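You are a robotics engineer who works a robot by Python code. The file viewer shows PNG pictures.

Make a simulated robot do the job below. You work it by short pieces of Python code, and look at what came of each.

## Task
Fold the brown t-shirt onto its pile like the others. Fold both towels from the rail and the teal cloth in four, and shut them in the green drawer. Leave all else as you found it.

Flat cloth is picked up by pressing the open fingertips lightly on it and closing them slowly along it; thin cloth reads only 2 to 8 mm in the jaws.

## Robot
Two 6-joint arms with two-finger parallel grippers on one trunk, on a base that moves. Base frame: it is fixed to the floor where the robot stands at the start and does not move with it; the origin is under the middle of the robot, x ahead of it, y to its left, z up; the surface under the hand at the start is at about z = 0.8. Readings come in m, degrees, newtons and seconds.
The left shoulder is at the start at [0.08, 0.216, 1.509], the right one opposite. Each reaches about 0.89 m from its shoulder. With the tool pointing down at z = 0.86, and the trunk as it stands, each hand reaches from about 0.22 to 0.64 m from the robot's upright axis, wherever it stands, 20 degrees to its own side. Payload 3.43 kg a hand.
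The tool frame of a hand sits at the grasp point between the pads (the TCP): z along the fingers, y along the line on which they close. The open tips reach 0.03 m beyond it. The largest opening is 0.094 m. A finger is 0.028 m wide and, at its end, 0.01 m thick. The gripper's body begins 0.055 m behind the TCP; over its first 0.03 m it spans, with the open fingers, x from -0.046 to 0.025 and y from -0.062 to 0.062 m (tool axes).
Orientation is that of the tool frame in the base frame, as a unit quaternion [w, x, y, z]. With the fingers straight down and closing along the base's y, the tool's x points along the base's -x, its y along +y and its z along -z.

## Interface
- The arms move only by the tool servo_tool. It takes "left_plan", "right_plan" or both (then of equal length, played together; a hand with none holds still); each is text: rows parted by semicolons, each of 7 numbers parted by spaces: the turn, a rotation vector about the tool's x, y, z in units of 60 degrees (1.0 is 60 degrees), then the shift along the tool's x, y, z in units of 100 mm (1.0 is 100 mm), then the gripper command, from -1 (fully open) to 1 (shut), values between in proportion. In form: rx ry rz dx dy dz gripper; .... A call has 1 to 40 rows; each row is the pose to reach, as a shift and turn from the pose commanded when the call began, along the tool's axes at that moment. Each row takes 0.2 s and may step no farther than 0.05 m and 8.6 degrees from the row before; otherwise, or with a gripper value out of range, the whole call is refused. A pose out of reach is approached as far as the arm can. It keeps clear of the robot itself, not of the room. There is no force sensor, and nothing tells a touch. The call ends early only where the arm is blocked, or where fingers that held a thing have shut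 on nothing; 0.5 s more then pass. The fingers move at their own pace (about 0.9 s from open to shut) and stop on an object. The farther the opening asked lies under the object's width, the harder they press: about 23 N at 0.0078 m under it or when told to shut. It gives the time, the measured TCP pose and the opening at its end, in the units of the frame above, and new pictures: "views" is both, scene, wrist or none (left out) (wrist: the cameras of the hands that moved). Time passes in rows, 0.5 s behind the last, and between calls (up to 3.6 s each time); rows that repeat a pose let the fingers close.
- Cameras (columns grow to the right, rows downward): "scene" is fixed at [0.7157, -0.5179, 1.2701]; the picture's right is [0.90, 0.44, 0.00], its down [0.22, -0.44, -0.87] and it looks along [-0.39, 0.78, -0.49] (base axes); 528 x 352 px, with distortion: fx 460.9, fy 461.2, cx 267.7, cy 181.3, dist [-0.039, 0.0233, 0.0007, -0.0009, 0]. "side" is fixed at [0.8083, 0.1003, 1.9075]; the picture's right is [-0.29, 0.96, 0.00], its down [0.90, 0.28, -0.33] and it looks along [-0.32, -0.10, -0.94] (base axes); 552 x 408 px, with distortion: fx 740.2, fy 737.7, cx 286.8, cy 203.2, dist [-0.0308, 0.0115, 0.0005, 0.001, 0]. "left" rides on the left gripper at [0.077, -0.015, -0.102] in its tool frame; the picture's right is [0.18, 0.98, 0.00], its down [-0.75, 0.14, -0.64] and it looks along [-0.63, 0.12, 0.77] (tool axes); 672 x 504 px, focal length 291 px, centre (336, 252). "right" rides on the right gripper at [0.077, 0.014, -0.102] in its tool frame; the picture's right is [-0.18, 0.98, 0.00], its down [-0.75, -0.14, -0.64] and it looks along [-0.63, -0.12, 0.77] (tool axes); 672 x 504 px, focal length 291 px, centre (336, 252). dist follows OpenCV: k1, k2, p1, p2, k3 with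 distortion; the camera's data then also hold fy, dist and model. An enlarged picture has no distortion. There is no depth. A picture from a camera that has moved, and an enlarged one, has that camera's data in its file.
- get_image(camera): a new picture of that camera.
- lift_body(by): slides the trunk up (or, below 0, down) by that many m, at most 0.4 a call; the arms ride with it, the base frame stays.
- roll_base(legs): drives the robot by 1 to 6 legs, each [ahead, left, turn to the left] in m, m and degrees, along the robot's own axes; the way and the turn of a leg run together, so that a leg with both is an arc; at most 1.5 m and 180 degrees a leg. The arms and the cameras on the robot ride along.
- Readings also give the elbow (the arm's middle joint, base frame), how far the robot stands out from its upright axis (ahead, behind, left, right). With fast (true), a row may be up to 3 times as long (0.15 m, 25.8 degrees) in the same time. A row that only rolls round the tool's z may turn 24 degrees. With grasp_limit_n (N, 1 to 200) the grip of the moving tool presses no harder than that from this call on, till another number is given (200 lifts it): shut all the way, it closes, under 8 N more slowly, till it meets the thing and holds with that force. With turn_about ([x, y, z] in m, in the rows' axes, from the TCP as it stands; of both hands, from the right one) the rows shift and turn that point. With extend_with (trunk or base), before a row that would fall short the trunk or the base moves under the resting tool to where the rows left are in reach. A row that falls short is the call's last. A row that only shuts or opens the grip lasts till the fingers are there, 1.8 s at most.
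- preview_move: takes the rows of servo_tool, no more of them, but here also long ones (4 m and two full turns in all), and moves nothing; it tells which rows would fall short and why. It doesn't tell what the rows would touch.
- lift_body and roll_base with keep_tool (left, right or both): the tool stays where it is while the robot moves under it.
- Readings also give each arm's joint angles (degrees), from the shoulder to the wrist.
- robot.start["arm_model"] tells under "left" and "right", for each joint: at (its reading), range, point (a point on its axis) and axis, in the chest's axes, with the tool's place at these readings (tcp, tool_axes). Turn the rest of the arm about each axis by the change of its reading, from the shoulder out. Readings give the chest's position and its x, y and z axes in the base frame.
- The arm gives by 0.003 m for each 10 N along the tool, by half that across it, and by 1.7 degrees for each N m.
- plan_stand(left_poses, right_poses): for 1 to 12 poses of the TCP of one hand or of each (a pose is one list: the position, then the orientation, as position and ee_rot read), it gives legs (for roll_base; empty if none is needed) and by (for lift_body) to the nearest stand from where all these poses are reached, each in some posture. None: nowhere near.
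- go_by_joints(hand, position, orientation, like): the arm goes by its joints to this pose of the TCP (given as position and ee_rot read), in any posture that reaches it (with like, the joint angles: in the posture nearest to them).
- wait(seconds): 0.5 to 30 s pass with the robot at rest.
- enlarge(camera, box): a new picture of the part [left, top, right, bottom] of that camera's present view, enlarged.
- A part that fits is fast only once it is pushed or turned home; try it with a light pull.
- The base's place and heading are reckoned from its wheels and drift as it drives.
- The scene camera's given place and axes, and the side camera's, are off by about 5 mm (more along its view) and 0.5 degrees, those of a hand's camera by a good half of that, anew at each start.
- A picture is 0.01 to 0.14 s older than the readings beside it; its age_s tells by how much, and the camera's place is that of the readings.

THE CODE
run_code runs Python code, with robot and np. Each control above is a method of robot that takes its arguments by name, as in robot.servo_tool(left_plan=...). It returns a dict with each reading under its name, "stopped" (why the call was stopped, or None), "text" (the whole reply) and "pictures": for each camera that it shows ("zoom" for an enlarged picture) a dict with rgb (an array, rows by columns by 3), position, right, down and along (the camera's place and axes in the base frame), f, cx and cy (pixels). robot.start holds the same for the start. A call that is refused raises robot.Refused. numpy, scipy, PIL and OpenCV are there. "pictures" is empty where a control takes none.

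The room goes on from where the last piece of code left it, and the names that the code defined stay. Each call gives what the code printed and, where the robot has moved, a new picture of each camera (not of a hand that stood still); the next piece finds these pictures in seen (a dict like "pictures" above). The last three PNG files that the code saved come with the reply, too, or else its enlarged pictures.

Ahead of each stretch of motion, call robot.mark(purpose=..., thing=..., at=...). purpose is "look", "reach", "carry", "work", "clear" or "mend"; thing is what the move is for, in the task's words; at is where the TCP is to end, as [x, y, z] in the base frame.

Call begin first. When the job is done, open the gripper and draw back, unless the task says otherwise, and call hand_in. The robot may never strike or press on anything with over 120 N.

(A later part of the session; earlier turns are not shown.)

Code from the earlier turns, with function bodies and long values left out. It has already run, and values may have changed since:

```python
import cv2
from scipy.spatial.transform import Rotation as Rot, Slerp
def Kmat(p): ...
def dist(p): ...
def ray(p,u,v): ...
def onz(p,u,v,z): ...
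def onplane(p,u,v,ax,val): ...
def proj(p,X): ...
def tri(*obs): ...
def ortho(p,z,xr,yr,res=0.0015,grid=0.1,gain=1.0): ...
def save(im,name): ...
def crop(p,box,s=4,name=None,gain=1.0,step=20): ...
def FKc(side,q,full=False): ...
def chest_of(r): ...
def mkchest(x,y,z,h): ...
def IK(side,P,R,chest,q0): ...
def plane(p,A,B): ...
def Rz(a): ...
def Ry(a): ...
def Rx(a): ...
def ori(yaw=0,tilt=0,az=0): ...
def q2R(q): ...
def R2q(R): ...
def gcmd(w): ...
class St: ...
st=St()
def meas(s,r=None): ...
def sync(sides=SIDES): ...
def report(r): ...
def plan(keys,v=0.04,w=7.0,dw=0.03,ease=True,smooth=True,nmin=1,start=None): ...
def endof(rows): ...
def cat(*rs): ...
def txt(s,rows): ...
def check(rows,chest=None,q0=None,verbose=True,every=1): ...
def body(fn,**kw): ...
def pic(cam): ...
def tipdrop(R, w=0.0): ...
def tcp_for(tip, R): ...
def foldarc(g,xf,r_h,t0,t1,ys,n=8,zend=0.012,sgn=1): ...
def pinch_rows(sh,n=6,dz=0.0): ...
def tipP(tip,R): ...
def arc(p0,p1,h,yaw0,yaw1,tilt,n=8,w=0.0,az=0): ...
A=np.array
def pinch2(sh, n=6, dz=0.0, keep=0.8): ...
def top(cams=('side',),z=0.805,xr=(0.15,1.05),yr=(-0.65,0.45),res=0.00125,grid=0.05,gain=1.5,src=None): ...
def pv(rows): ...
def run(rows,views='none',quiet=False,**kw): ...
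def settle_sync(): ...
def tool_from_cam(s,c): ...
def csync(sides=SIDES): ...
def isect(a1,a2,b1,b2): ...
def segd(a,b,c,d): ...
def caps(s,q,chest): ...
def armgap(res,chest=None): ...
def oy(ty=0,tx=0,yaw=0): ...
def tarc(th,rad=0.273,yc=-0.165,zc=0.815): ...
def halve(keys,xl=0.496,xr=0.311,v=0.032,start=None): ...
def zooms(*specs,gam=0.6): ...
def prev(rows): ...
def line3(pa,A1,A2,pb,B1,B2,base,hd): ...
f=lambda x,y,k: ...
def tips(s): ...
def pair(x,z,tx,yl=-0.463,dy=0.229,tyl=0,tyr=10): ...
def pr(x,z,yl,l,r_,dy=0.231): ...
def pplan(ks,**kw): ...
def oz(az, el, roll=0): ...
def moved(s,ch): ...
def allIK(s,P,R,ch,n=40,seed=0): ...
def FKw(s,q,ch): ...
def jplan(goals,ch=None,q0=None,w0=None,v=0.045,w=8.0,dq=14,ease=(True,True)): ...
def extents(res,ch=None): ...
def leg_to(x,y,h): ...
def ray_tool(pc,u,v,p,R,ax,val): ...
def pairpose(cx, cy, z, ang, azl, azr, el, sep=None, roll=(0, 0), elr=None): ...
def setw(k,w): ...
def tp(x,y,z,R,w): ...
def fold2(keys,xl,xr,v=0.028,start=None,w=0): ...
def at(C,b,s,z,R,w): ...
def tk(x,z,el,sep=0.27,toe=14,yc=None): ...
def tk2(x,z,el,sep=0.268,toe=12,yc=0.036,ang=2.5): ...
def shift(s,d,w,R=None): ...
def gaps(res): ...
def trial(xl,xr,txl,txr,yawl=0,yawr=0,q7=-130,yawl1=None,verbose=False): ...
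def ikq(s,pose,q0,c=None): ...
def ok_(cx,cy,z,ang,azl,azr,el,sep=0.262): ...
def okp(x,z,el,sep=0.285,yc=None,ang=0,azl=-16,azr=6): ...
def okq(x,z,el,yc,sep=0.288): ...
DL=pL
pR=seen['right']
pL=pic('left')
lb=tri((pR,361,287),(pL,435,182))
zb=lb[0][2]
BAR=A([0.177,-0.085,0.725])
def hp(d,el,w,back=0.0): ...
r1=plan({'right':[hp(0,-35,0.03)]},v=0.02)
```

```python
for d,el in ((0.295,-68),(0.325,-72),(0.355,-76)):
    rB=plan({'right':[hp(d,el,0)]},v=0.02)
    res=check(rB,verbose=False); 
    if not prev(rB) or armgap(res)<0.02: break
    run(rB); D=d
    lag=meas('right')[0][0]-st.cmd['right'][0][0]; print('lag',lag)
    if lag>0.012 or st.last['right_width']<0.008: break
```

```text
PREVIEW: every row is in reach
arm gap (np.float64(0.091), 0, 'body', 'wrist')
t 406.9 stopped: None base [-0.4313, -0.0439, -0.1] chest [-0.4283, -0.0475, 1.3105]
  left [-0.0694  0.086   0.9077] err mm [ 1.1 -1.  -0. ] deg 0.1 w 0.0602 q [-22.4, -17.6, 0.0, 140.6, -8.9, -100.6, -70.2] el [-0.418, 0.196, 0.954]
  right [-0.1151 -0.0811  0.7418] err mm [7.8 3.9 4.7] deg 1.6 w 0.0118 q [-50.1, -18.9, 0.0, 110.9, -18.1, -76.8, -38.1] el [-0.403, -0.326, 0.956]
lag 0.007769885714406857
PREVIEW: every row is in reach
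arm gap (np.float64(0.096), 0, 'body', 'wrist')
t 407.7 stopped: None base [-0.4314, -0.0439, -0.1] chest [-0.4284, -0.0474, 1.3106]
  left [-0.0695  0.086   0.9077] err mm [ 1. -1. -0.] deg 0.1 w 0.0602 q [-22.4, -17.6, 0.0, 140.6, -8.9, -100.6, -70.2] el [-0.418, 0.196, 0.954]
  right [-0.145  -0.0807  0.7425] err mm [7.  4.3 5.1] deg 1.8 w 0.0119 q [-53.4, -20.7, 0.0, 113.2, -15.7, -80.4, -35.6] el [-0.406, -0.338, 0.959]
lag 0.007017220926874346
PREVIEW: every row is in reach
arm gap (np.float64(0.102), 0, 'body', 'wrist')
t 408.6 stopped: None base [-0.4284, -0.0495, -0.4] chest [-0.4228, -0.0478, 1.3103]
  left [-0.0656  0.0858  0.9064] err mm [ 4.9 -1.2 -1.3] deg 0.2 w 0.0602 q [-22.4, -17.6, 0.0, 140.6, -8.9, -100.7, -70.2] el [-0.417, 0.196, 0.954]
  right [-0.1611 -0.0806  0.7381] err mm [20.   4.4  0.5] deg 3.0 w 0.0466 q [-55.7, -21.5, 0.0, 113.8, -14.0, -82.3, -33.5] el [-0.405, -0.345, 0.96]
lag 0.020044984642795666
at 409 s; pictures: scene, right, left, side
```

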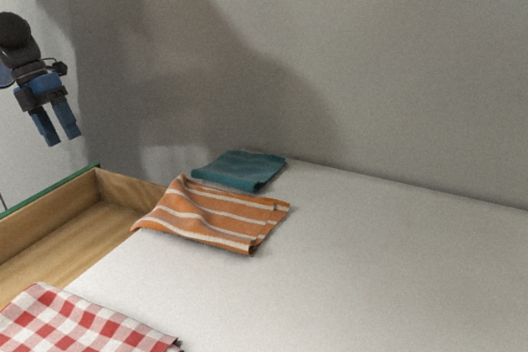

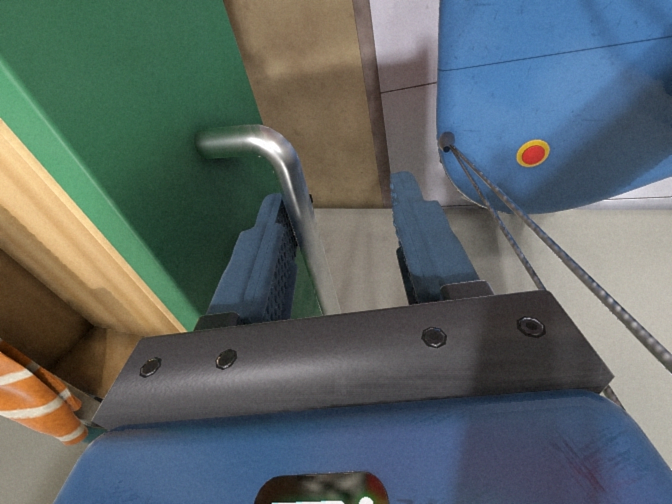

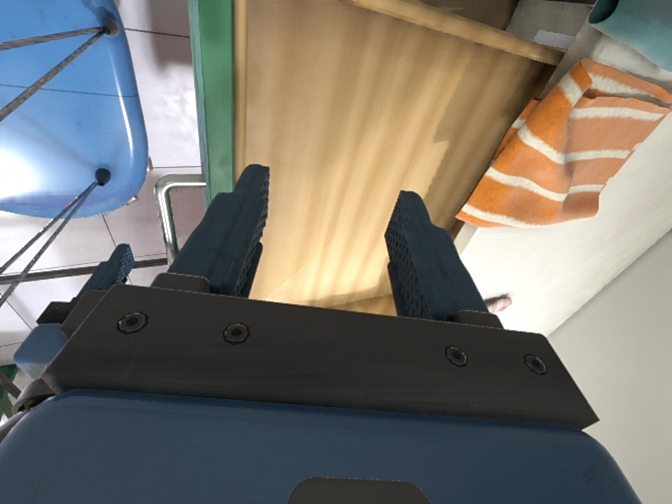

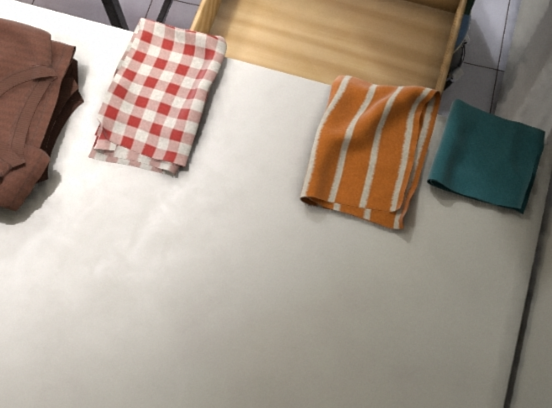

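```python
robot.mark(purpose='clear',thing='green drawer',at=list(map(float,hp(0.32,-76,0.03,0.07)[0])))
rows={'right':[hp(0.338,-76,0.03),hp(0.322,-76,0.03),hp(0.321,-76,0.03,0.015),hp(0.321,-76,0.03,0.045),hp(0.318,-75,0.034,0.075)]}
run(rows)
```

```text
t 411.0 stopped: None base [-0.4289, -0.0495, -0.4] chest [-0.4297, -0.0478, 1.3104]
  left [-0.0703  0.0857  0.9083] err mm [ 0.2 -1.3  0.6] deg 0.1 w 0.0602 q [-22.4, -17.6, 0.0, 140.6, -8.9, -100.6, -70.2] el [-0.417, 0.196, 0.954]
  right [-0.1627 -0.0837  0.8096] err mm [ 1.1  1.3 -0.4] deg 0.5 w 0.0342 q [-53.6, -20.3, 0.0, 125.9, -12.3, -96.5, -38.4] el [-0.404, -0.337, 0.958]
at 411 s; pictures: scene, right, left, side
```

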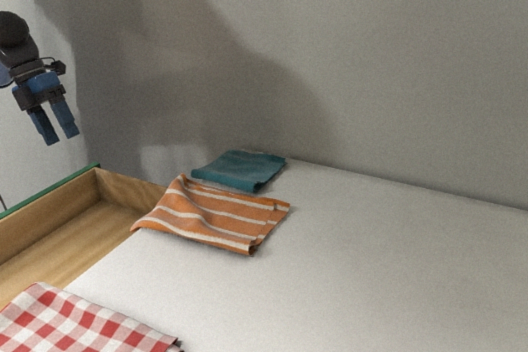

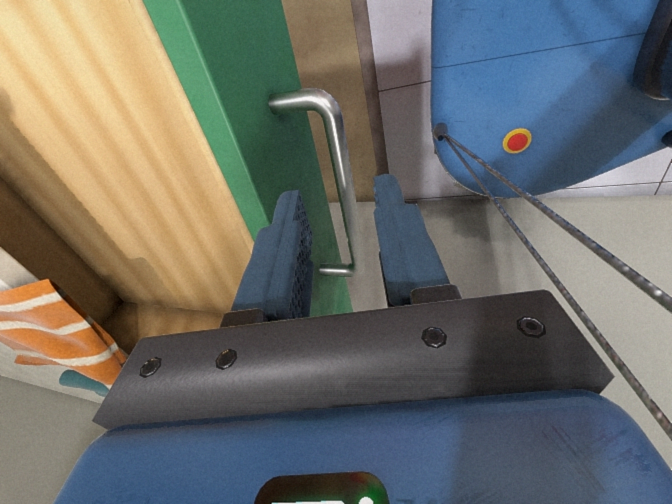

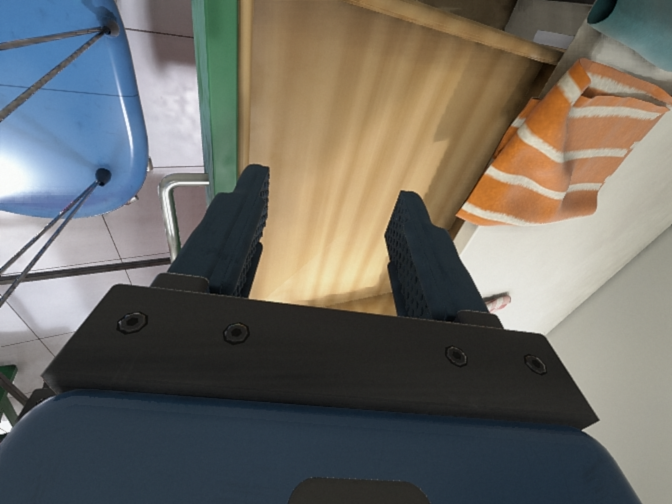

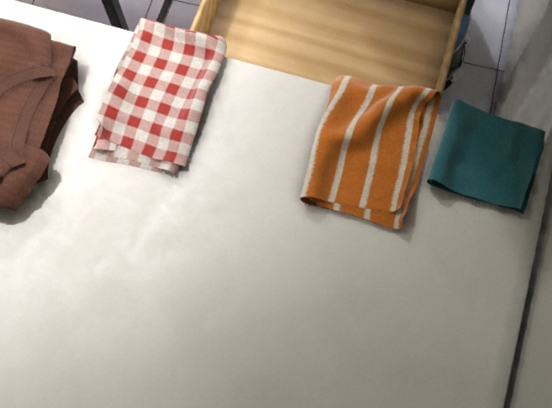

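```python
csync()
pC=seen['scene'];pS=seen['side'];pL=seen['left'];pR=seen['right']
Z=zooms(('scene',[40,145,190,245]),('side',[380,0,490,100]),gam=0.7)
save(np.hstack([ortho(pL,0.69,(-0.2,0.35),(-0.4,0.28),res=0.0012,grid=0.05,gain=1.0),ortho(pS,0.69,(-0.2,0.35),(-0.4,0.28),res=0.0012,grid=0.05,gain=1.0)]),'o.png')
print('bar',tri((pR,351,270),(pL,166,182)))
```

```text
csync left [-0.2  0.1  0.2]
csync right [-0.4  1.1 -0.7]
bar (array([-0.139 ,  0.0166,  0.727 ]), [0.0043, 0.0043])
at 411 s; pictures: z0.png, z1.png, o.png
```

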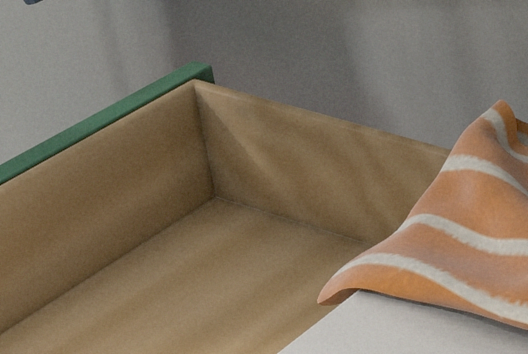

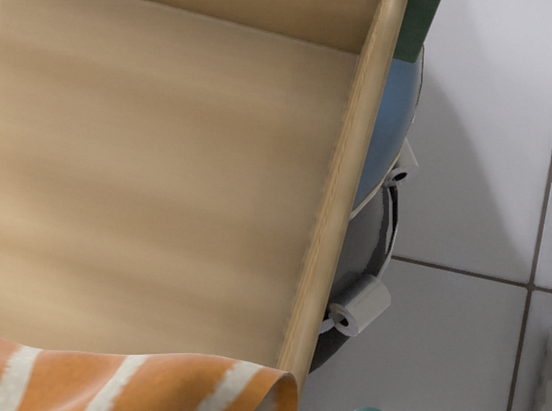

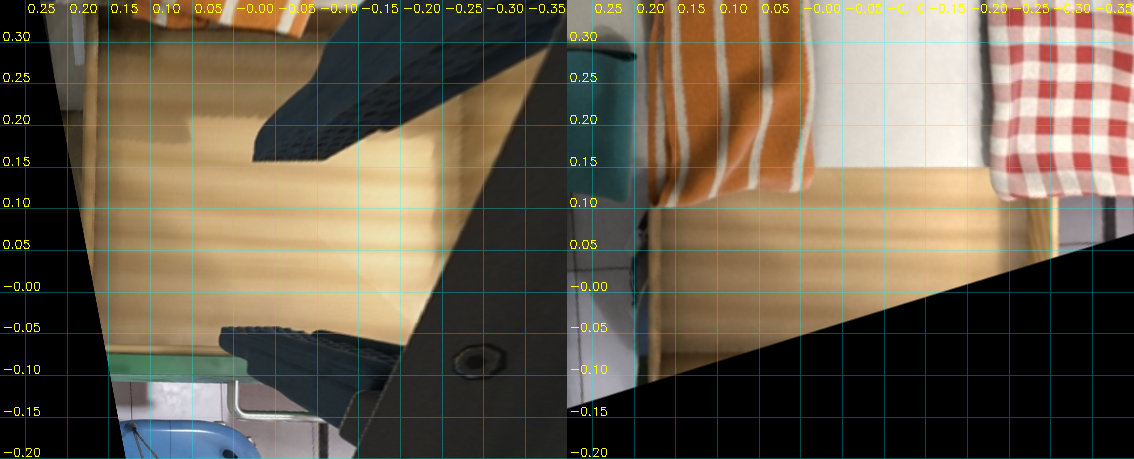

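```python
c=tri((Z[0],215,196),(Z[1],359,54)); print('floor FL corner',c)
zf=c[0][2]
print('top FL',onplane(Z[0],196,81,0,c[0][0]),onplane(Z[0],196,81,1,c[0][1]))
print('panel corner',onplane(Z[0],211,65,1,0.189))
Z2=zooms(('side',[170,0,270,74]),gam=0.7)
print('back-left floor corner',onz(pR,122,301,zf))
print('left wall top inner (left cam)',[onz(pL,u,v,0.765).round(3) for u,v in ((345,0),(450,30),(553,64))])
print('front inner top (left cam)',[onz(pL,u,v,0.765).round(3) for u,v in ((252,10),(248,160))])
print('right wall (side)',[onz(pS,u,v,zf).round(3) for u,v in ((221,2),(211,30))],[onz(pS,u,v,0.765).round(3) for u,v in ((209,2),(198,30))])
```

```text
floor FL corner (array([-0.0828,  0.169 ,  0.6761]), [0.0006, 0.0006])
top FL [-0.0828  0.1724  0.7663] [-0.0789  0.169   0.7688]
panel corner [-0.0842  0.189   0.7707]
back-left floor corner [0.3547 0.1772 0.6761]
left wall top inner (left cam) [array([-0.018,  0.168,  0.765]), array([0.077, 0.168, 0.765]), array([0.223, 0.163, 0.765])]
front inner top (left cam) [array([-0.078,  0.153,  0.765]), array([-0.08 ,  0.057,  0.765])]
right wall (side) [array([ 0.029, -0.275,  0.676]), array([ 0.095, -0.273,  0.676])] [array([ 0.091, -0.269,  0.765]), array([ 0.153, -0.268,  0.765])]
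at 411 s; pictures: z0.png
```

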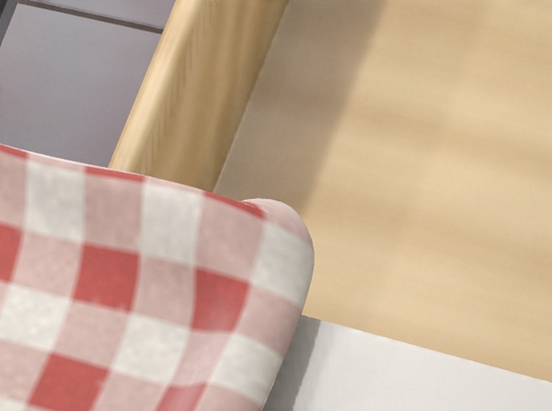

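```python
def cl(s,x,y,z,el,w,az=0): 
    R=oz(az,el,0 if s=='left' else 180); return tp(x,y,z,R,w)
rP=plan({'right':[cl('right',-0.135,-0.10,0.83,-70,0.04),cl('right',0.0,-0.21,0.86,-48,0.05),cl('right',0.135,-0.275,0.835,-27,0.055)],
         'left':[cl('left',-0.04,0.088,0.878,-62,0.06),cl('left',0.04,0.08,0.868,-45,0.07),cl('left',0.135,0.072,0.835,-27,0.08)]},v=0.04,w=8)
res=check(rP); g=armgap(res); ok=prev(rP)
rt=plan({'right':[cl('right',0.204,-0.275,0.803,-27,0.055)],'left':[cl('left',0.204,0.072,0.803,-27,0.08)]},start=endof(rP)); check(cat(rP,rt))
if ok and g>0.012:
    robot.mark(purpose='reach',thing='both towels',at=list(map(float,rt['right'][-1][0])))
    run(rP)
```

```text
right n 11 maxerr 0.0 bad [] 
  qmin [ -53.  -25.    0.  108.  -18. -100.  -94.] qmax [  2. -13.   0. 137.   4. -32. -40.] maxstep 9.0 
  elbow min [-0.46 -0.34  0.95] max [-0.39 -0.26  0.97]
left n 11 maxerr 0.0 bad [] 
  qmin [-22. -18.   0. 106. -29. -99. -71.] qmax [-19. -10.   0. 140.  -9. -38. -58.] maxstep 8.0 
  elbow min [-0.42  0.18  0.95] max [-0.38  0.2   0.96]
arm gap (np.float64(0.088), 0, 'body', 'body')
PREVIEW: every row is in reach
right n 15 maxerr 0.0 bad [] 
  qmin [ -53.  -25.    0.   91.  -18. -100.  -94.] qmax [  2.  -1.   0. 137.   4. -27. -40.] maxstep 9.0 
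  elbow min [-0.46 -0.34  0.95] max [-0.32 -0.26  0.97]
left n 15 maxerr 0.0 bad [] 
  qmin [-22. -18.   0.  89. -29. -99. -71.] qmax [-15.   0.   0. 140.  -9. -31. -58.] maxstep 8.0 
  elbow min [-0.42  0.16  0.95] max [-0.31  0.2   0.96]
t 414.0 stopped: None base [-0.4314, -0.0471, -0.3] chest [-0.429, -0.0478, 1.3105]
  left [0.1093 0.0707 0.8488] err mm [ 1.  -1.3  0.2] deg 0.1 w 0.0792 q [-19.4, -10.2, 0.0, 105.9, -29.3, -37.9, -57.0] el [-0.375, 0.177, 0.947]
  right [ 0.1107 -0.2743  0.8486] err mm [ 2.4  0.7 -0. ] deg 0.3 w 0.0551 q [2.3, -12.4, 0.0, 107.9, 4.3, -32.5, -95.1] el [-0.392, -0.262, 0.949]
at 414 s; pictures: scene, right, left, side
```

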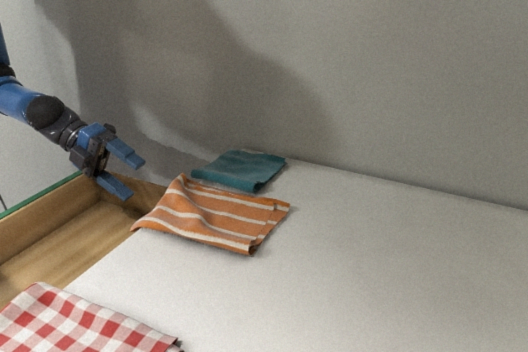

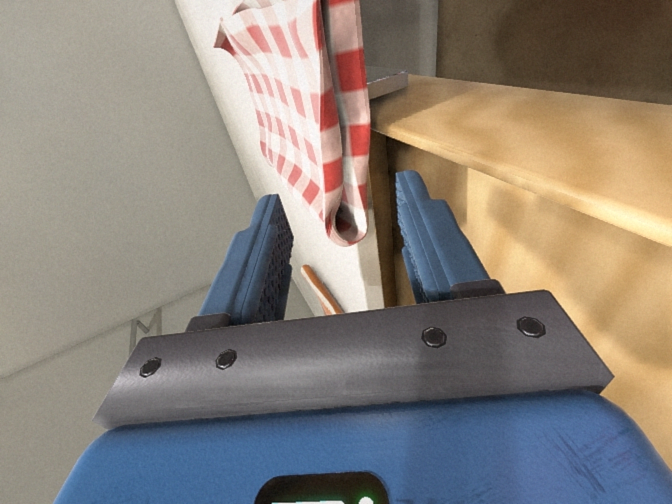

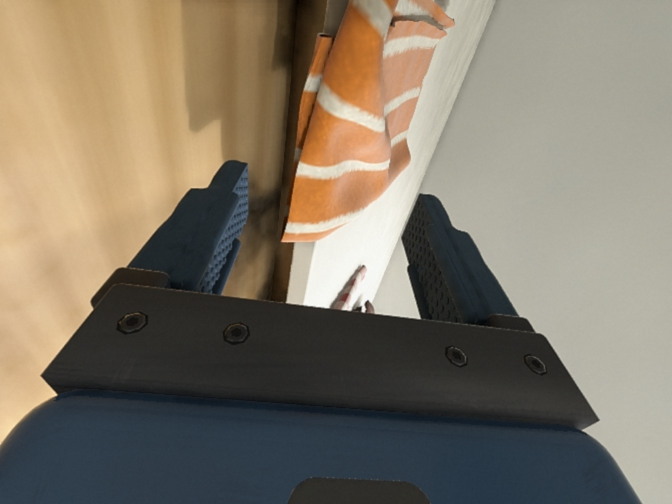

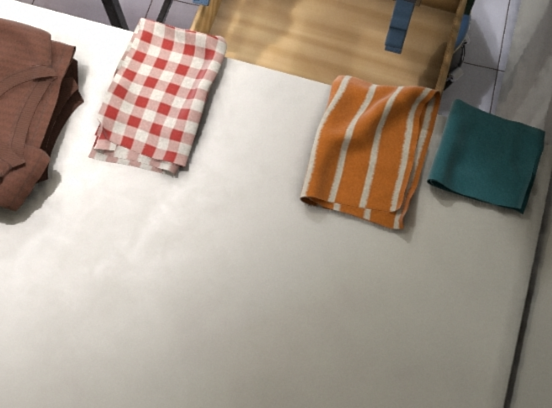

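```python
csync()
pL=seen['left'];pR=seen['right'];pS=seen['side'];pC=seen['scene']
print('red near-left end',tri((pR,346,244),(pS,222,37)))
for x in (0.175,0.185): print(x,'red lower',[onplane(pR,u,v,0,x).round(3) for u,v in ((365,60),(369,140),(366,200))],'upper',[onplane(pR,u,v,0,x).round(3) for u,v in ((322,60),(330,140))])
print('orange NR',tri((pL,281,241),(pC,131,229)),'base NL',tri((pL,318,35),(DL,553,97)))
for x in (0.18,0.19): print(x,'orange lower',[onplane(pL,u,v,0,x).round(3) for u,v in ((303,95),(296,155))])
print('red side-cam',[onz(pS,u,v,0.805).round(3) for u,v in ((141,18),(180,28),(224,38))])
print('table edge from right cam: lower',onplane(pR,383,285,0,0.209).round(3),'upper',onplane(pR,366,285,0,0.209).round(3),' left cam',onplane(pL,289,285,0,0.209).round(3),onplane(pL,305,285,0,0.209).round(3))
```

```text
csync left [ 0.8  0.1 -0.8]
csync right [ 1.5  0.6 -0.9]
red near-left end (array([ 0.1834, -0.2085,  0.8154]), [0.0003, 0.0003])
0.175 red lower [array([ 0.175, -0.328,  0.786]), array([ 0.175, -0.286,  0.789]), array([ 0.175, -0.245,  0.797])] upper [array([ 0.175, -0.334,  0.811]), array([ 0.175, -0.294,  0.815])]
0.185 red lower [array([ 0.185, -0.327,  0.781]), array([ 0.185, -0.282,  0.784]), array([ 0.185, -0.239,  0.792])] upper [array([ 0.185, -0.332,  0.807]), array([ 0.185, -0.29 ,  0.811])]
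orange NR (array([ 0.177 , -0.0033,  0.7789]), [0.0026, 0.0026]) base NL (array([0.646 , 0.1044, 0.5269]), [0.0014, 0.0014])
0.18 orange lower [array([0.18 , 0.106, 0.783]), array([0.18 , 0.069, 0.782])]
0.19 orange lower [array([0.19 , 0.104, 0.777]), array([0.19 , 0.064, 0.776])]
red side-cam [array([ 0.182, -0.359,  0.805]), array([ 0.181, -0.287,  0.805]), array([ 0.178, -0.207,  0.805])]
table edge from right cam: lower [ 0.209 -0.11   0.772] upper [ 0.209 -0.124  0.792]  left cam [ 0.209 -0.092  0.772] [ 0.209 -0.079  0.792]
at 414 s; pictures: none, as the robot has not moved
```

```python
P,R=st.cmd['left']; w=st.last['left_width']
Z=zooms(('side',[360,0,440,60]),('scene',[95,135,185,205]),('left',[250,200,350,310]),gam=0.7)
pts=np.array([P+R@A([sx*0.014,sy*(w/2+o),0.03]) for sx in (-1,1) for sy in (-1,1) for o in (0,0.01)])
for i,z in enumerate(Z[:2]):
    im=(255*(z['rgb']/255.)**0.7).astype(np.uint8).copy()
    for u,v in proj(z,pts): cv2.circle(im,(int(round(u)),int(round(v))),2,(255,0,0),-1)
    save(im,f'z{i}.png')
print('table edge side',onz(pS,275,70,0.8),onz(pS,240,61,0.8))
```

```text
table edge side [ 0.2095 -0.1054  0.8   ] [ 0.2104 -0.1678  0.8   ]
at 414 s; pictures: z2.png, z0.png, z1.png
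```

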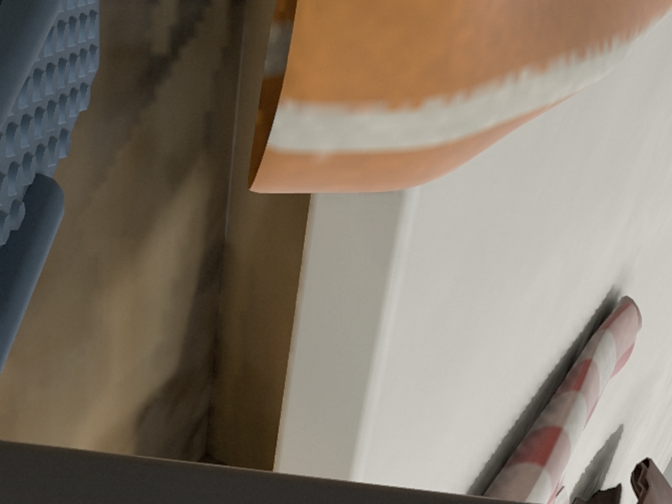

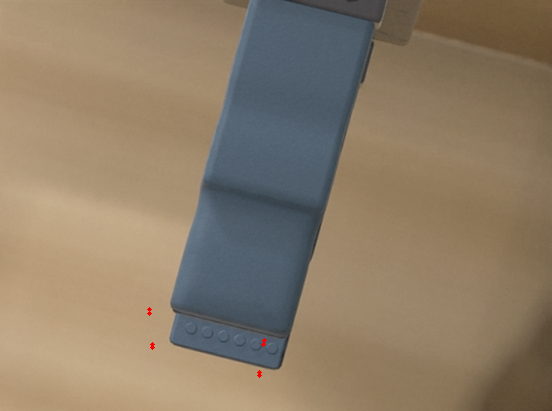

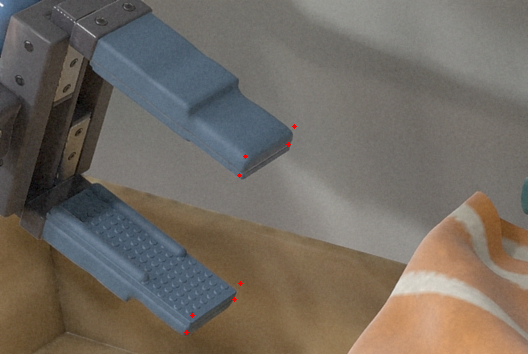

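```python
print('right wall top',[onz(pR,u,v,0.766).round(3) for u,v in ((372,125),(672,218),(410,76),(672,105))])
r1=plan({'right':[cl('right',0.17,-0.266,0.817,-27,0.064),cl('right',0.206,-0.264,0.799,-27,0.064)],'left':[cl('left',0.17,0.068,0.816,-27,0.08),cl('left',0.208,0.066,0.797,-27,0.08)]},v=0.022)
r2=plan({'right':[cl('right',0.202,-0.264,0.804,-27,0.0)],'left':[cl('left',0.202,0.066,0.804,-27,0.0)]},dw=0.014,ease=False,start=endof(r1))
rows=cat(r1,r2,{s:[r2[s][-1]] for s in r2}); res=check(rows); ok=prev(rows)
if ok:
    run(r1)
```

```text
right wall top [array([ 0.209, -0.282,  0.766]), array([ 0.038, -0.286,  0.766]), array([ 0.163, -0.316,  0.766]), array([ 0.051, -0.316,  0.766])]
right n 12 maxerr 0.0 bad [] 
  qmin [ -0. -11.   0.  90.   0. -32. -94.] qmax [  2.  -1.   0. 106.   3. -26. -90.] maxstep 5.0 
  elbow min [-0.38 -0.26  0.95] max [-0.32 -0.26  0.95]
left n 12 maxerr 0.0 bad [] 
  qmin [-19.  -9.   0.  87. -30. -37. -57.] qmax [-16.   1.   0. 104. -29. -30. -56.] maxstep 5.0 
  elbow min [-0.37  0.15  0.95] max [-0.31  0.17  0.95]
PREVIEW: every row is in reach
t 415.5 stopped: None base [-0.4314, -0.0471, -0.3] chest [-0.4292, -0.0476, 1.3105]
  left [0.1817 0.0649 0.8127] err mm [ 0.4 -1.1  2.1] deg 0.1 w 0.0792 q [-16.5, 1.4, 0.0, 87.4, -30.5, -30.4, -55.4] el [-0.305, 0.155, 0.949]
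  right [ 0.1798 -0.2634  0.8135] err mm [0.5 0.6 0.9] deg 0.3 w 0.0641 q [-0.2, -1.1, 0.0, 90.5, -0.2, -26.6, -89.6] el [-0.32, -0.263, 0.948]
at 415 s; pictures: scene, right, left, side
```

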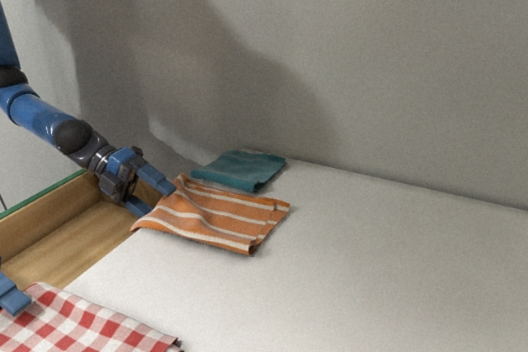

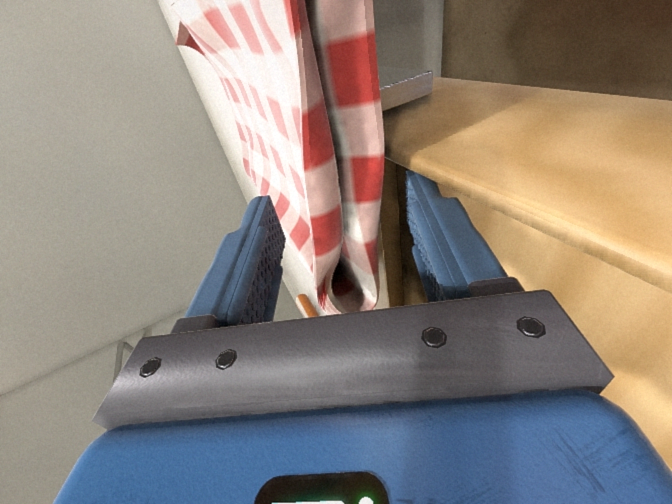

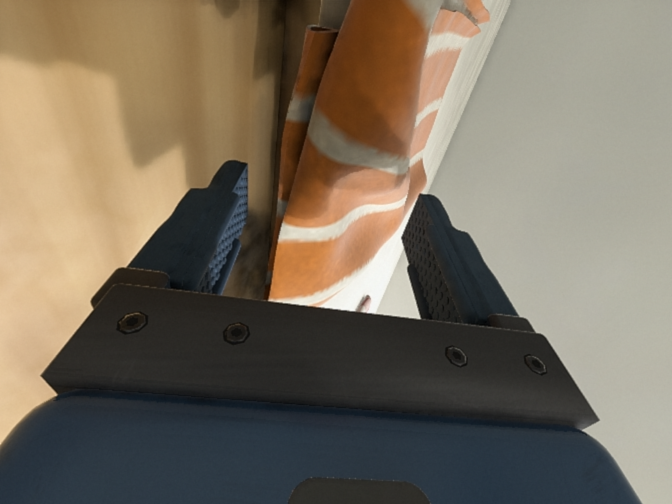

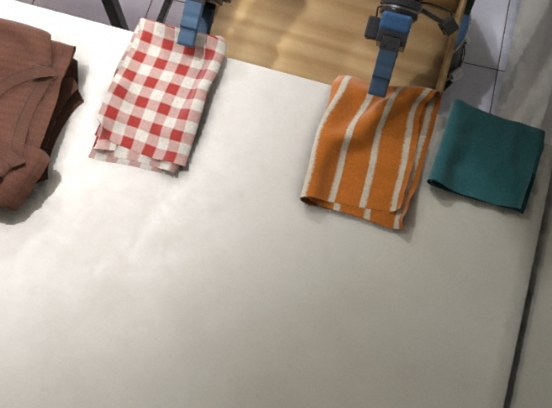

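```python
run(cat(r2,{s:[r2[s][-1]] for s in r2}))
Z=zooms(('left',[230,80,450,245]),('right',[230,80,450,245]),gam=0.7)
```

```text
t 417.1 stopped: None base [-0.4314, -0.0471, -0.3] chest [-0.4293, -0.0478, 1.3105]
  left [0.1758 0.0647 0.8197] err mm [ 0.5 -1.3  2.1] deg 0.1 w 0.0074 q [-16.7, 0.4, 0.0, 89.8, -29.5, -31.8, -56.5] el [-0.311, 0.156, 0.949]
  right [ 0.1757 -0.2633  0.8187] err mm [0.4 0.7 1.1] deg 0.3 w 0.0062 q [-0.2, -1.8, 0.0, 92.3, -0.4, -27.7, -89.3] el [-0.324, -0.263, 0.947]
at 417 s; pictures: scene, right, left, side, z0.png, z1.png
```

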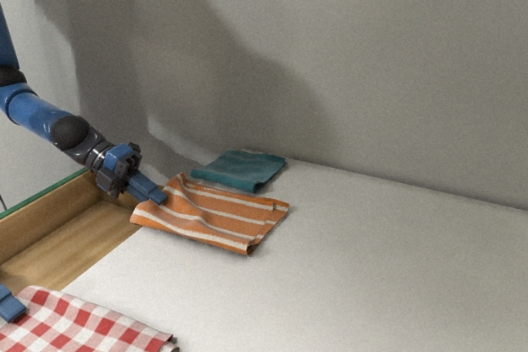

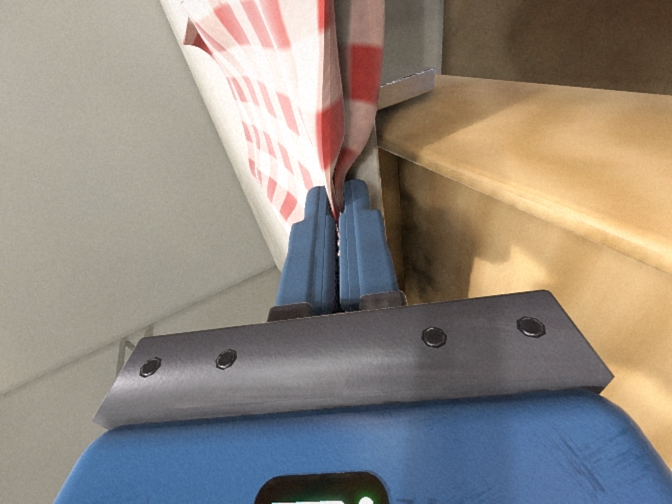

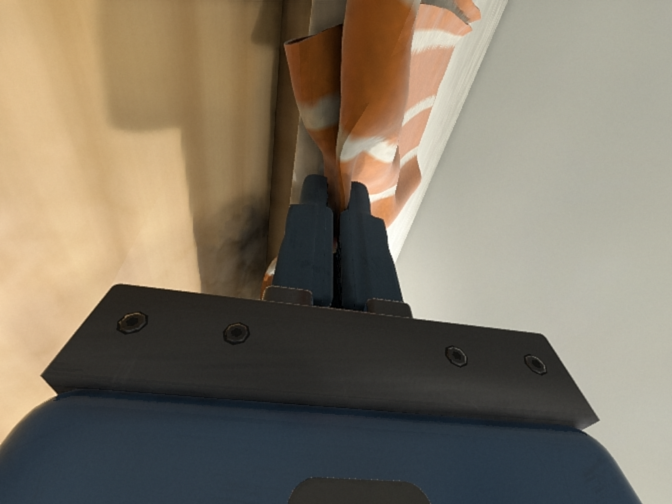

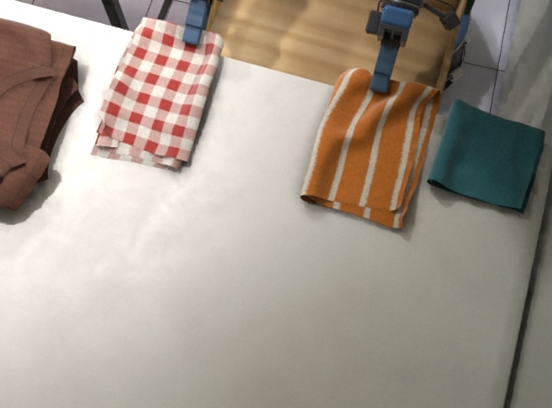

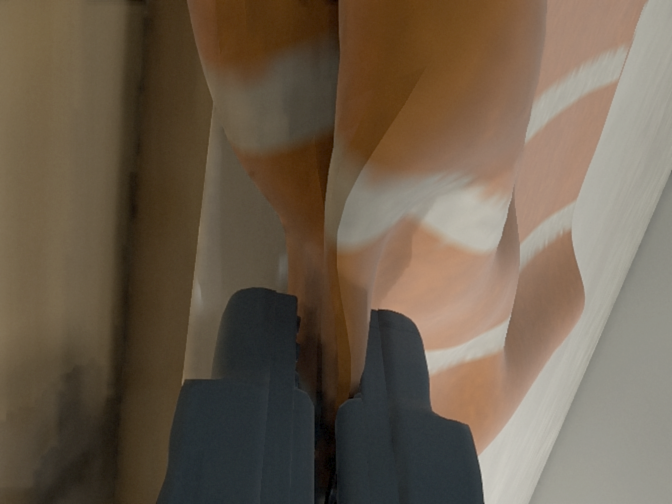

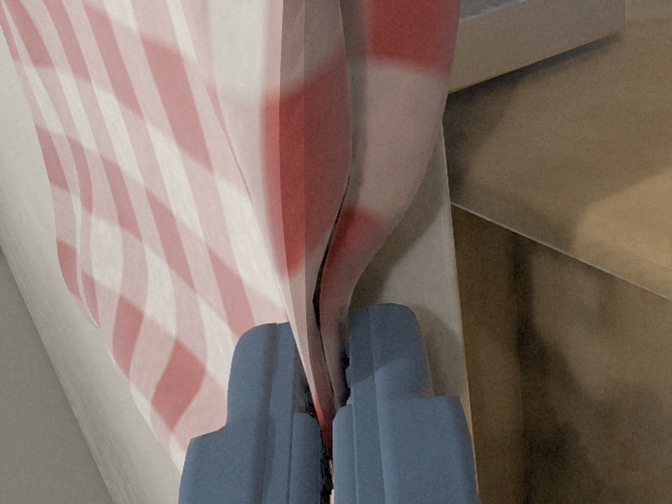

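```python
def both(x,z,el,yl,yr,w=0): return (cl('left',x,yl,z,el,w),cl('right',x,yr,z,el,w))
rU=pplan([both(0.195,0.87,-38,0.064,-0.258),both(0.188,0.97,-48,0.052,-0.225),both(0.175,1.055,-50,0.038,-0.18),both(0.158,1.05,-50,0.032,-0.165)],v=0.028)
res=check(rU); g=armgap(res); ok=prev(rU)
rV=pplan([both(0.168,0.985,-56,0.032,-0.165),both(0.165,0.935,-60,0.032,-0.165),both(0.115,0.875,-66,0.032,-0.165),both(0.06,0.80,-76,0.032,-0.165),both(0.0,0.715,-87,0.032,-0.165)],v=0.025,start=endof(rU)); res=check(cat(rU,rV)); armgap(res)
if ok and g>0.012:
    robot.mark(purpose='carry',thing='both towels',at=list(map(float,rV['right'][-1][0])))
    run(rU)
```

```text
left n 13 maxerr 0.0 bad [] 
  qmin [ -21.    0.    0.   93.  -25. -107.  -79.] qmax [-16.  24.   0. 123. -11. -36. -61.] maxstep 10.0 
  elbow min [-0.31  0.11  0.95] max [-0.18  0.16  0.99]
right n 13 maxerr 0.0 bad [] 
  qmin [ -16.   -2.    0.   95.  -10. -107.  -90.] qmax [ -0.  23.   0. 126.   0. -32. -81.] maxstep 11.0 
  elbow min [-0.32 -0.26  0.95] max [-0.18 -0.22  0.99]
arm gap (np.float64(0.101), 12, 'body', 'body')
PREVIEW: every row is in reach
left n 30 maxerr 0.0 bad [] 
  qmin [ -22.    0.    0.   93.  -25. -107.  -79.] qmax [-16.  24.   0. 123.  -1. -36. -61.] maxstep 10.0 
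  elbow min [-0.31  0.11  0.95] max [-0.18  0.16  0.99]
right n 30 maxerr 0.0 bad [] 
  qmin [ -16.   -2.    0.   95.  -10. -107.  -90.] qmax [ -0.  23.   0. 126.   0. -32. -74.] maxstep 11.0 
  elbow min [-0.32 -0.26  0.95] max [-0.18 -0.22  0.99]
arm gap (np.float64(0.101), 12, 'body', 'body')
t 420.5 stopped: None base [-0.4313, -0.0471, -0.3] chest [-0.429, -0.0477, 1.3105]
  left [0.1383 0.0314 1.0746] err mm [-0.4 -0.6  1.6] deg 0.1 w 0.0071 q [-20.9, 22.3, 0.0, 123.7, -13.9, -107.3, -77.8] el [-0.189, 0.106, 0.989]
  right [ 0.1404 -0.1649  1.0741] err mm [1.7 0.1 1.1] deg 0.2 w 0.0061 q [-15.5, 21.3, 0.0, 125.4, -10.2, -107.4, -81.0] el [-0.19, -0.22, 0.986]
at 421 s; pictures: scene, right, left, side
```

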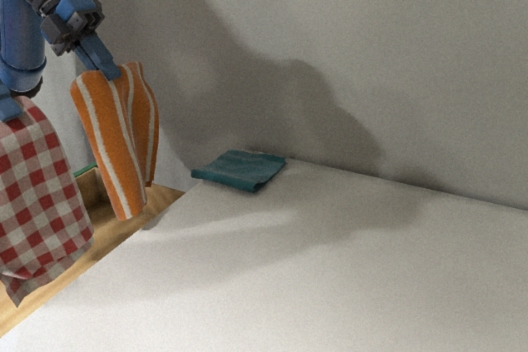

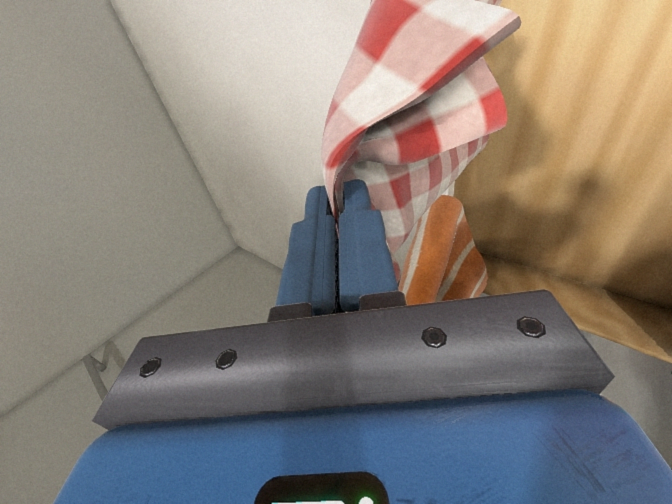

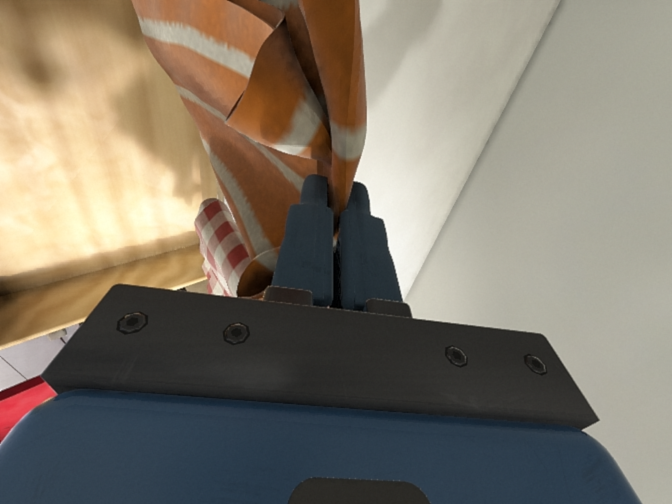

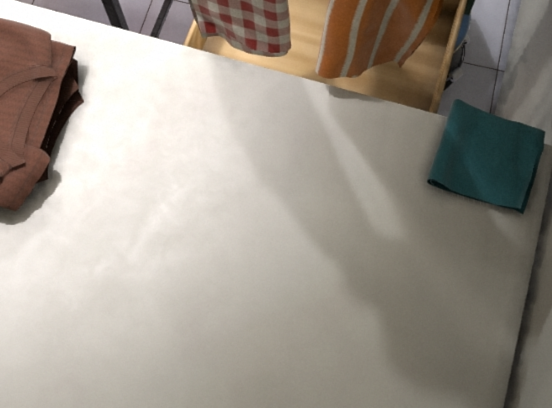

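```python
pS=seen['side'];pC=seen['scene']
Z=zooms(('scene',[0,50,180,320]),('side',[170,0,470,110]),gam=0.7)
print('red LB',tri((pC,92,240),(pS,290,55)),'red RB',tri((pC,17,306),(pS,202,37)))
print('orange RB',tri((pC,122,220),(pS,322,78)),'orange LB',tri((pC,151,186),(pS,402,66)))
```

```text
red LB (array([ 0.1782, -0.0888,  0.8104]), [0.0017, 0.0017]) red RB (array([ 0.1853, -0.2452,  0.8014]), [0.0, 0.0])
orange RB (array([ 0.1998, -0.0274,  0.8164]), [0.0096, 0.0096]) orange LB (array([0.1475, 0.0994, 0.812 ]), [0.0018, 0.0018])
at 424 s; pictures: z0.png, z1.png
```

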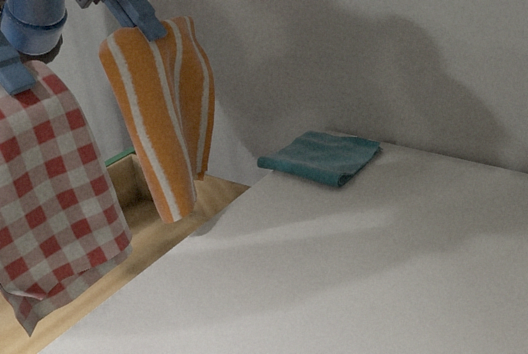

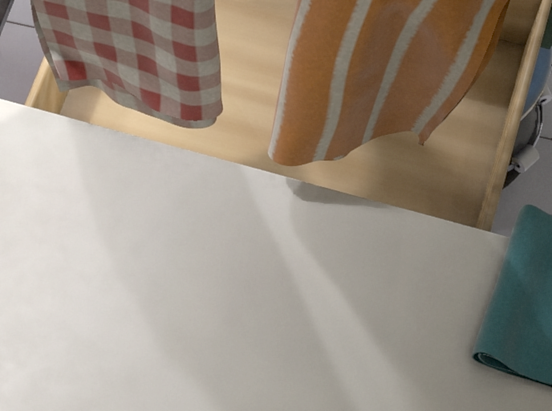

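```python
def both(x,z,el,yl,yr,w=0,azl=0,dxl=0,dzl=0): return (cl('left',x+dxl,yl,z+dzl,el,w,azl),cl('right',x,yr,z,el,w))
YL,YR=0.035,-0.17
rV=pplan([both(0.155,1.01,-54,YL,YR,azl=-12),both(0.166,0.965,-57,YL,YR,azl=-14,dzl=-0.005),both(0.146,0.925,-60,YL,YR,azl=-12,dzl=-0.008),both(0.095,0.872,-64,YL,YR,azl=-6,dzl=-0.006),both(0.055,0.82,-68,YL,YR,azl=0,dzl=-0.004)],v=0.024)
res=check(rV); g=armgap(res); ok=prev(rV)
if ok and g>0.012:
    run(rV)
```

```text
left n 13 maxerr 0.0 bad [] 
  qmin [ -23.   -0.    0.  113.  -11. -106.  -89.] qmax [-15.  21.   0. 123.  -1. -92. -69.] maxstep 6.0 
  elbow min [-0.32  0.11  0.95] max [-0.19  0.15  0.99]
right n 13 maxerr 0.0 bad [] 
  qmin [ -17.   -2.    0.  115.  -10. -107.  -81.] qmax [-14.  20.   0. 125.  -6. -92. -75.] maxstep 3.0 
  elbow min [-0.33 -0.26  0.95] max [-0.2  -0.22  0.98]
arm gap (np.float64(0.107), 0, 'body', 'body')
PREVIEW: every row is in reach
t 426.8 stopped: None base [-0.4314, -0.0471, -0.3] chest [-0.4291, -0.0478, 1.3105]
  left [0.0436 0.0337 0.8442] err mm [-0.2 -1.3  0.4] deg 0.2 w 0.007 q [-22.9, -0.3, 0.0, 112.7, -8.4, -91.9, -68.7] el [-0.317, 0.154, 0.948]
  right [ 0.0445 -0.1689  0.8489] err mm [0.7 1.1 1.1] deg 0.5 w 0.0058 q [-16.6, -1.8, 0.0, 115.3, -6.0, -92.4, -74.5] el [-0.325, -0.256, 0.947]
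at 427 s; pictures: scene, right, left, side
```

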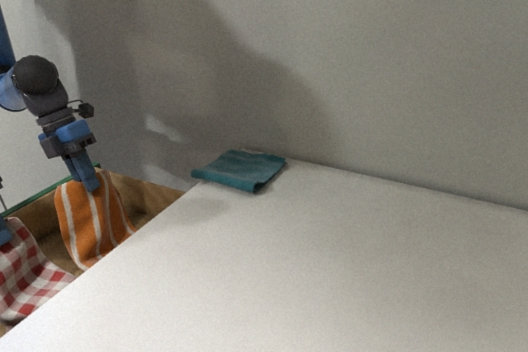

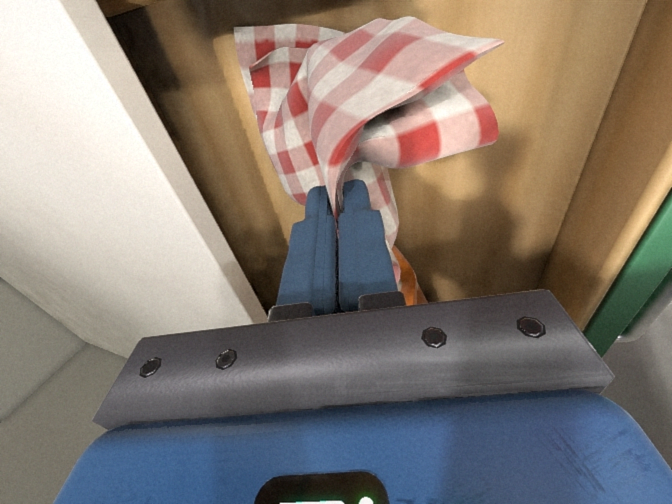

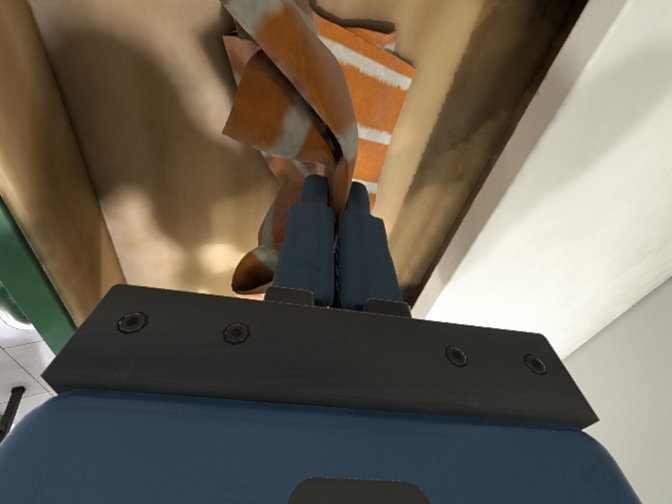

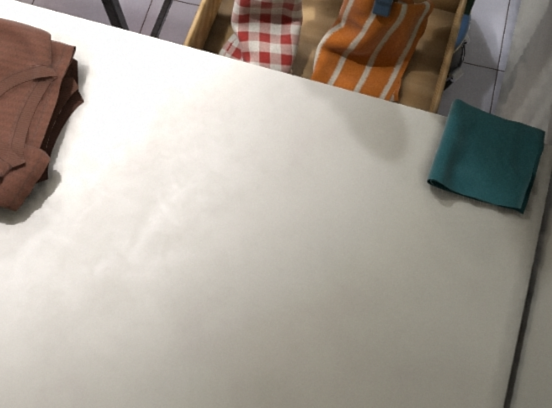

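```python
csync()
pL=seen['left'];pR=seen['right']
Z=zooms(('left',[0,0,440,330]),('right',[200,0,672,354]),gam=0.6)
print('FL floor corner',tri((pR,540,287),(pC,101,200)) , onplane(pR,540,287,1,0.165))
for z in (0.68,0.69):
    print(z,'red hem',[onz(pR,u,v,z+0.004).round(3) for u,v in ((235,28),(262,130),(300,203))],'orange hem',[onz(pL,u,v,z+0.006).round(3) for u,v in ((397,31),(415,70),(378,185))])
    print('  front floor line R',[onz(pR,u,v,z).round(3) for u,v in ((645,10),(590,140))],'L',[onz(pL,u,v,z).round(3) for u,v in ((30,10),(95,190))])
```

```text
csync left [-0.3  0.   0.7]
csync right [-0.3  0.9  0.8]
FL floor corner (array([-0.1074,  0.1473,  0.6253]), [0.0544, 0.0544]) [-0.1294  0.165   0.5321]
0.68 red hem [array([ 0.186, -0.25 ,  0.684]), array([ 0.194, -0.167,  0.684]), array([ 0.176, -0.08 ,  0.684])] orange hem [array([0.146, 0.107, 0.686]), array([0.173, 0.084, 0.686]), array([ 0.172, -0.028,  0.686])]
  front floor line R [array([-0.086, -0.213,  0.68 ]), array([-0.082, -0.141,  0.68 ])] L [array([-0.082,  0.08 ,  0.68 ]), array([-0.083, -0.031,  0.68 ])]
0.69 red hem [array([ 0.178, -0.25 ,  0.694]), array([ 0.186, -0.17 ,  0.694]), array([ 0.169, -0.087,  0.694])] orange hem [array([0.139, 0.107, 0.696]), array([0.166, 0.085, 0.696]), array([ 0.165, -0.022,  0.696])]
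  front floor line R [array([-0.083, -0.215,  0.69 ]), array([-0.079, -0.145,  0.69 ])] L [array([-0.079,  0.081,  0.69 ]), array([-0.08 , -0.025,  0.69 ])]
at 428 s; pictures: z0.png, z1.png
```

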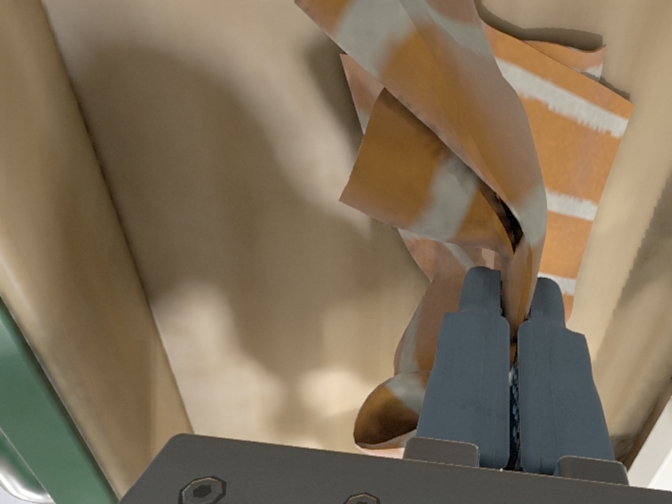

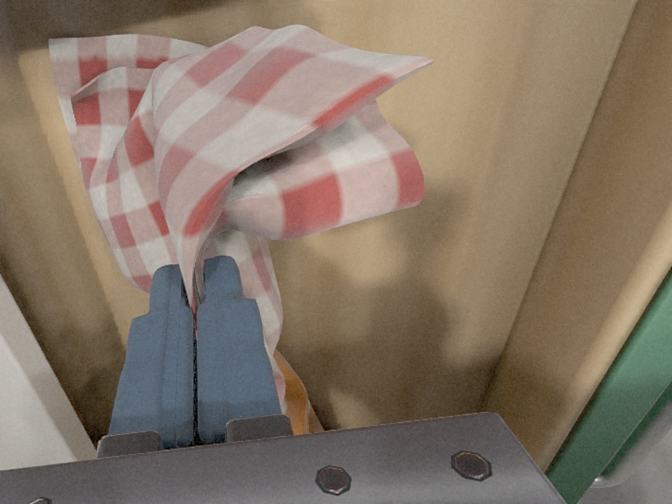

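```python
rV=pplan([both(0.046,0.79,-77,YL,YR,dzl=-0.003),both(0.036,0.755,-86,YL,YR,dzl=-0.003)],v=0.018)
res=check(rV); g=armgap(res); ok=prev(rV)
if ok and g>0.012:
    run(rV)
    Z=zooms(('scene',[0,150,190,340]),('side',[170,0,470,110]),gam=0.7)
```

```text
left n 5 maxerr 0.0 bad [] 
  qmin [-22.   0.   0.  97.  -7. -99. -70.] qmax [-20.   6.   0. 111.  -1. -93. -69.] maxstep 4.0 
  elbow min [-0.31  0.14  0.95] max [-0.28  0.15  0.95]
right n 5 maxerr 0.0 bad [] 
  qmin [-16.  -1.   0.  99.  -5. -99. -76.] qmax [-14.   4.   0. 113.  -1. -94. -75.] maxstep 4.0 
  elbow min [-0.32 -0.26  0.95] max [-0.29 -0.25  0.95]
arm gap (np.float64(0.109), 0, 'body', 'body')
PREVIEW: every row is in reach
t 429.1 stopped: None base [-0.4314, -0.0471, -0.3] chest [-0.4291, -0.0477, 1.3105]
  left [0.0354 0.034  0.7821] err mm [ 1.5 -1.   0.2] deg 0.2 w 0.0066 q [-19.8, 6.1, 0.0, 96.5, -1.5, -98.7, -70.3] el [-0.278, 0.142, 0.954]
  right [ 0.0351 -0.17    0.7854] err mm [1.2 0.  0.5] deg 0.2 w 0.0055 q [-14.4, 4.4, 0.0, 99.1, -1.1, -99.5, -76.1] el [-0.287, -0.248, 0.952]
at 430 s; pictures: scene, right, left, side, z0.png, z1.png
```

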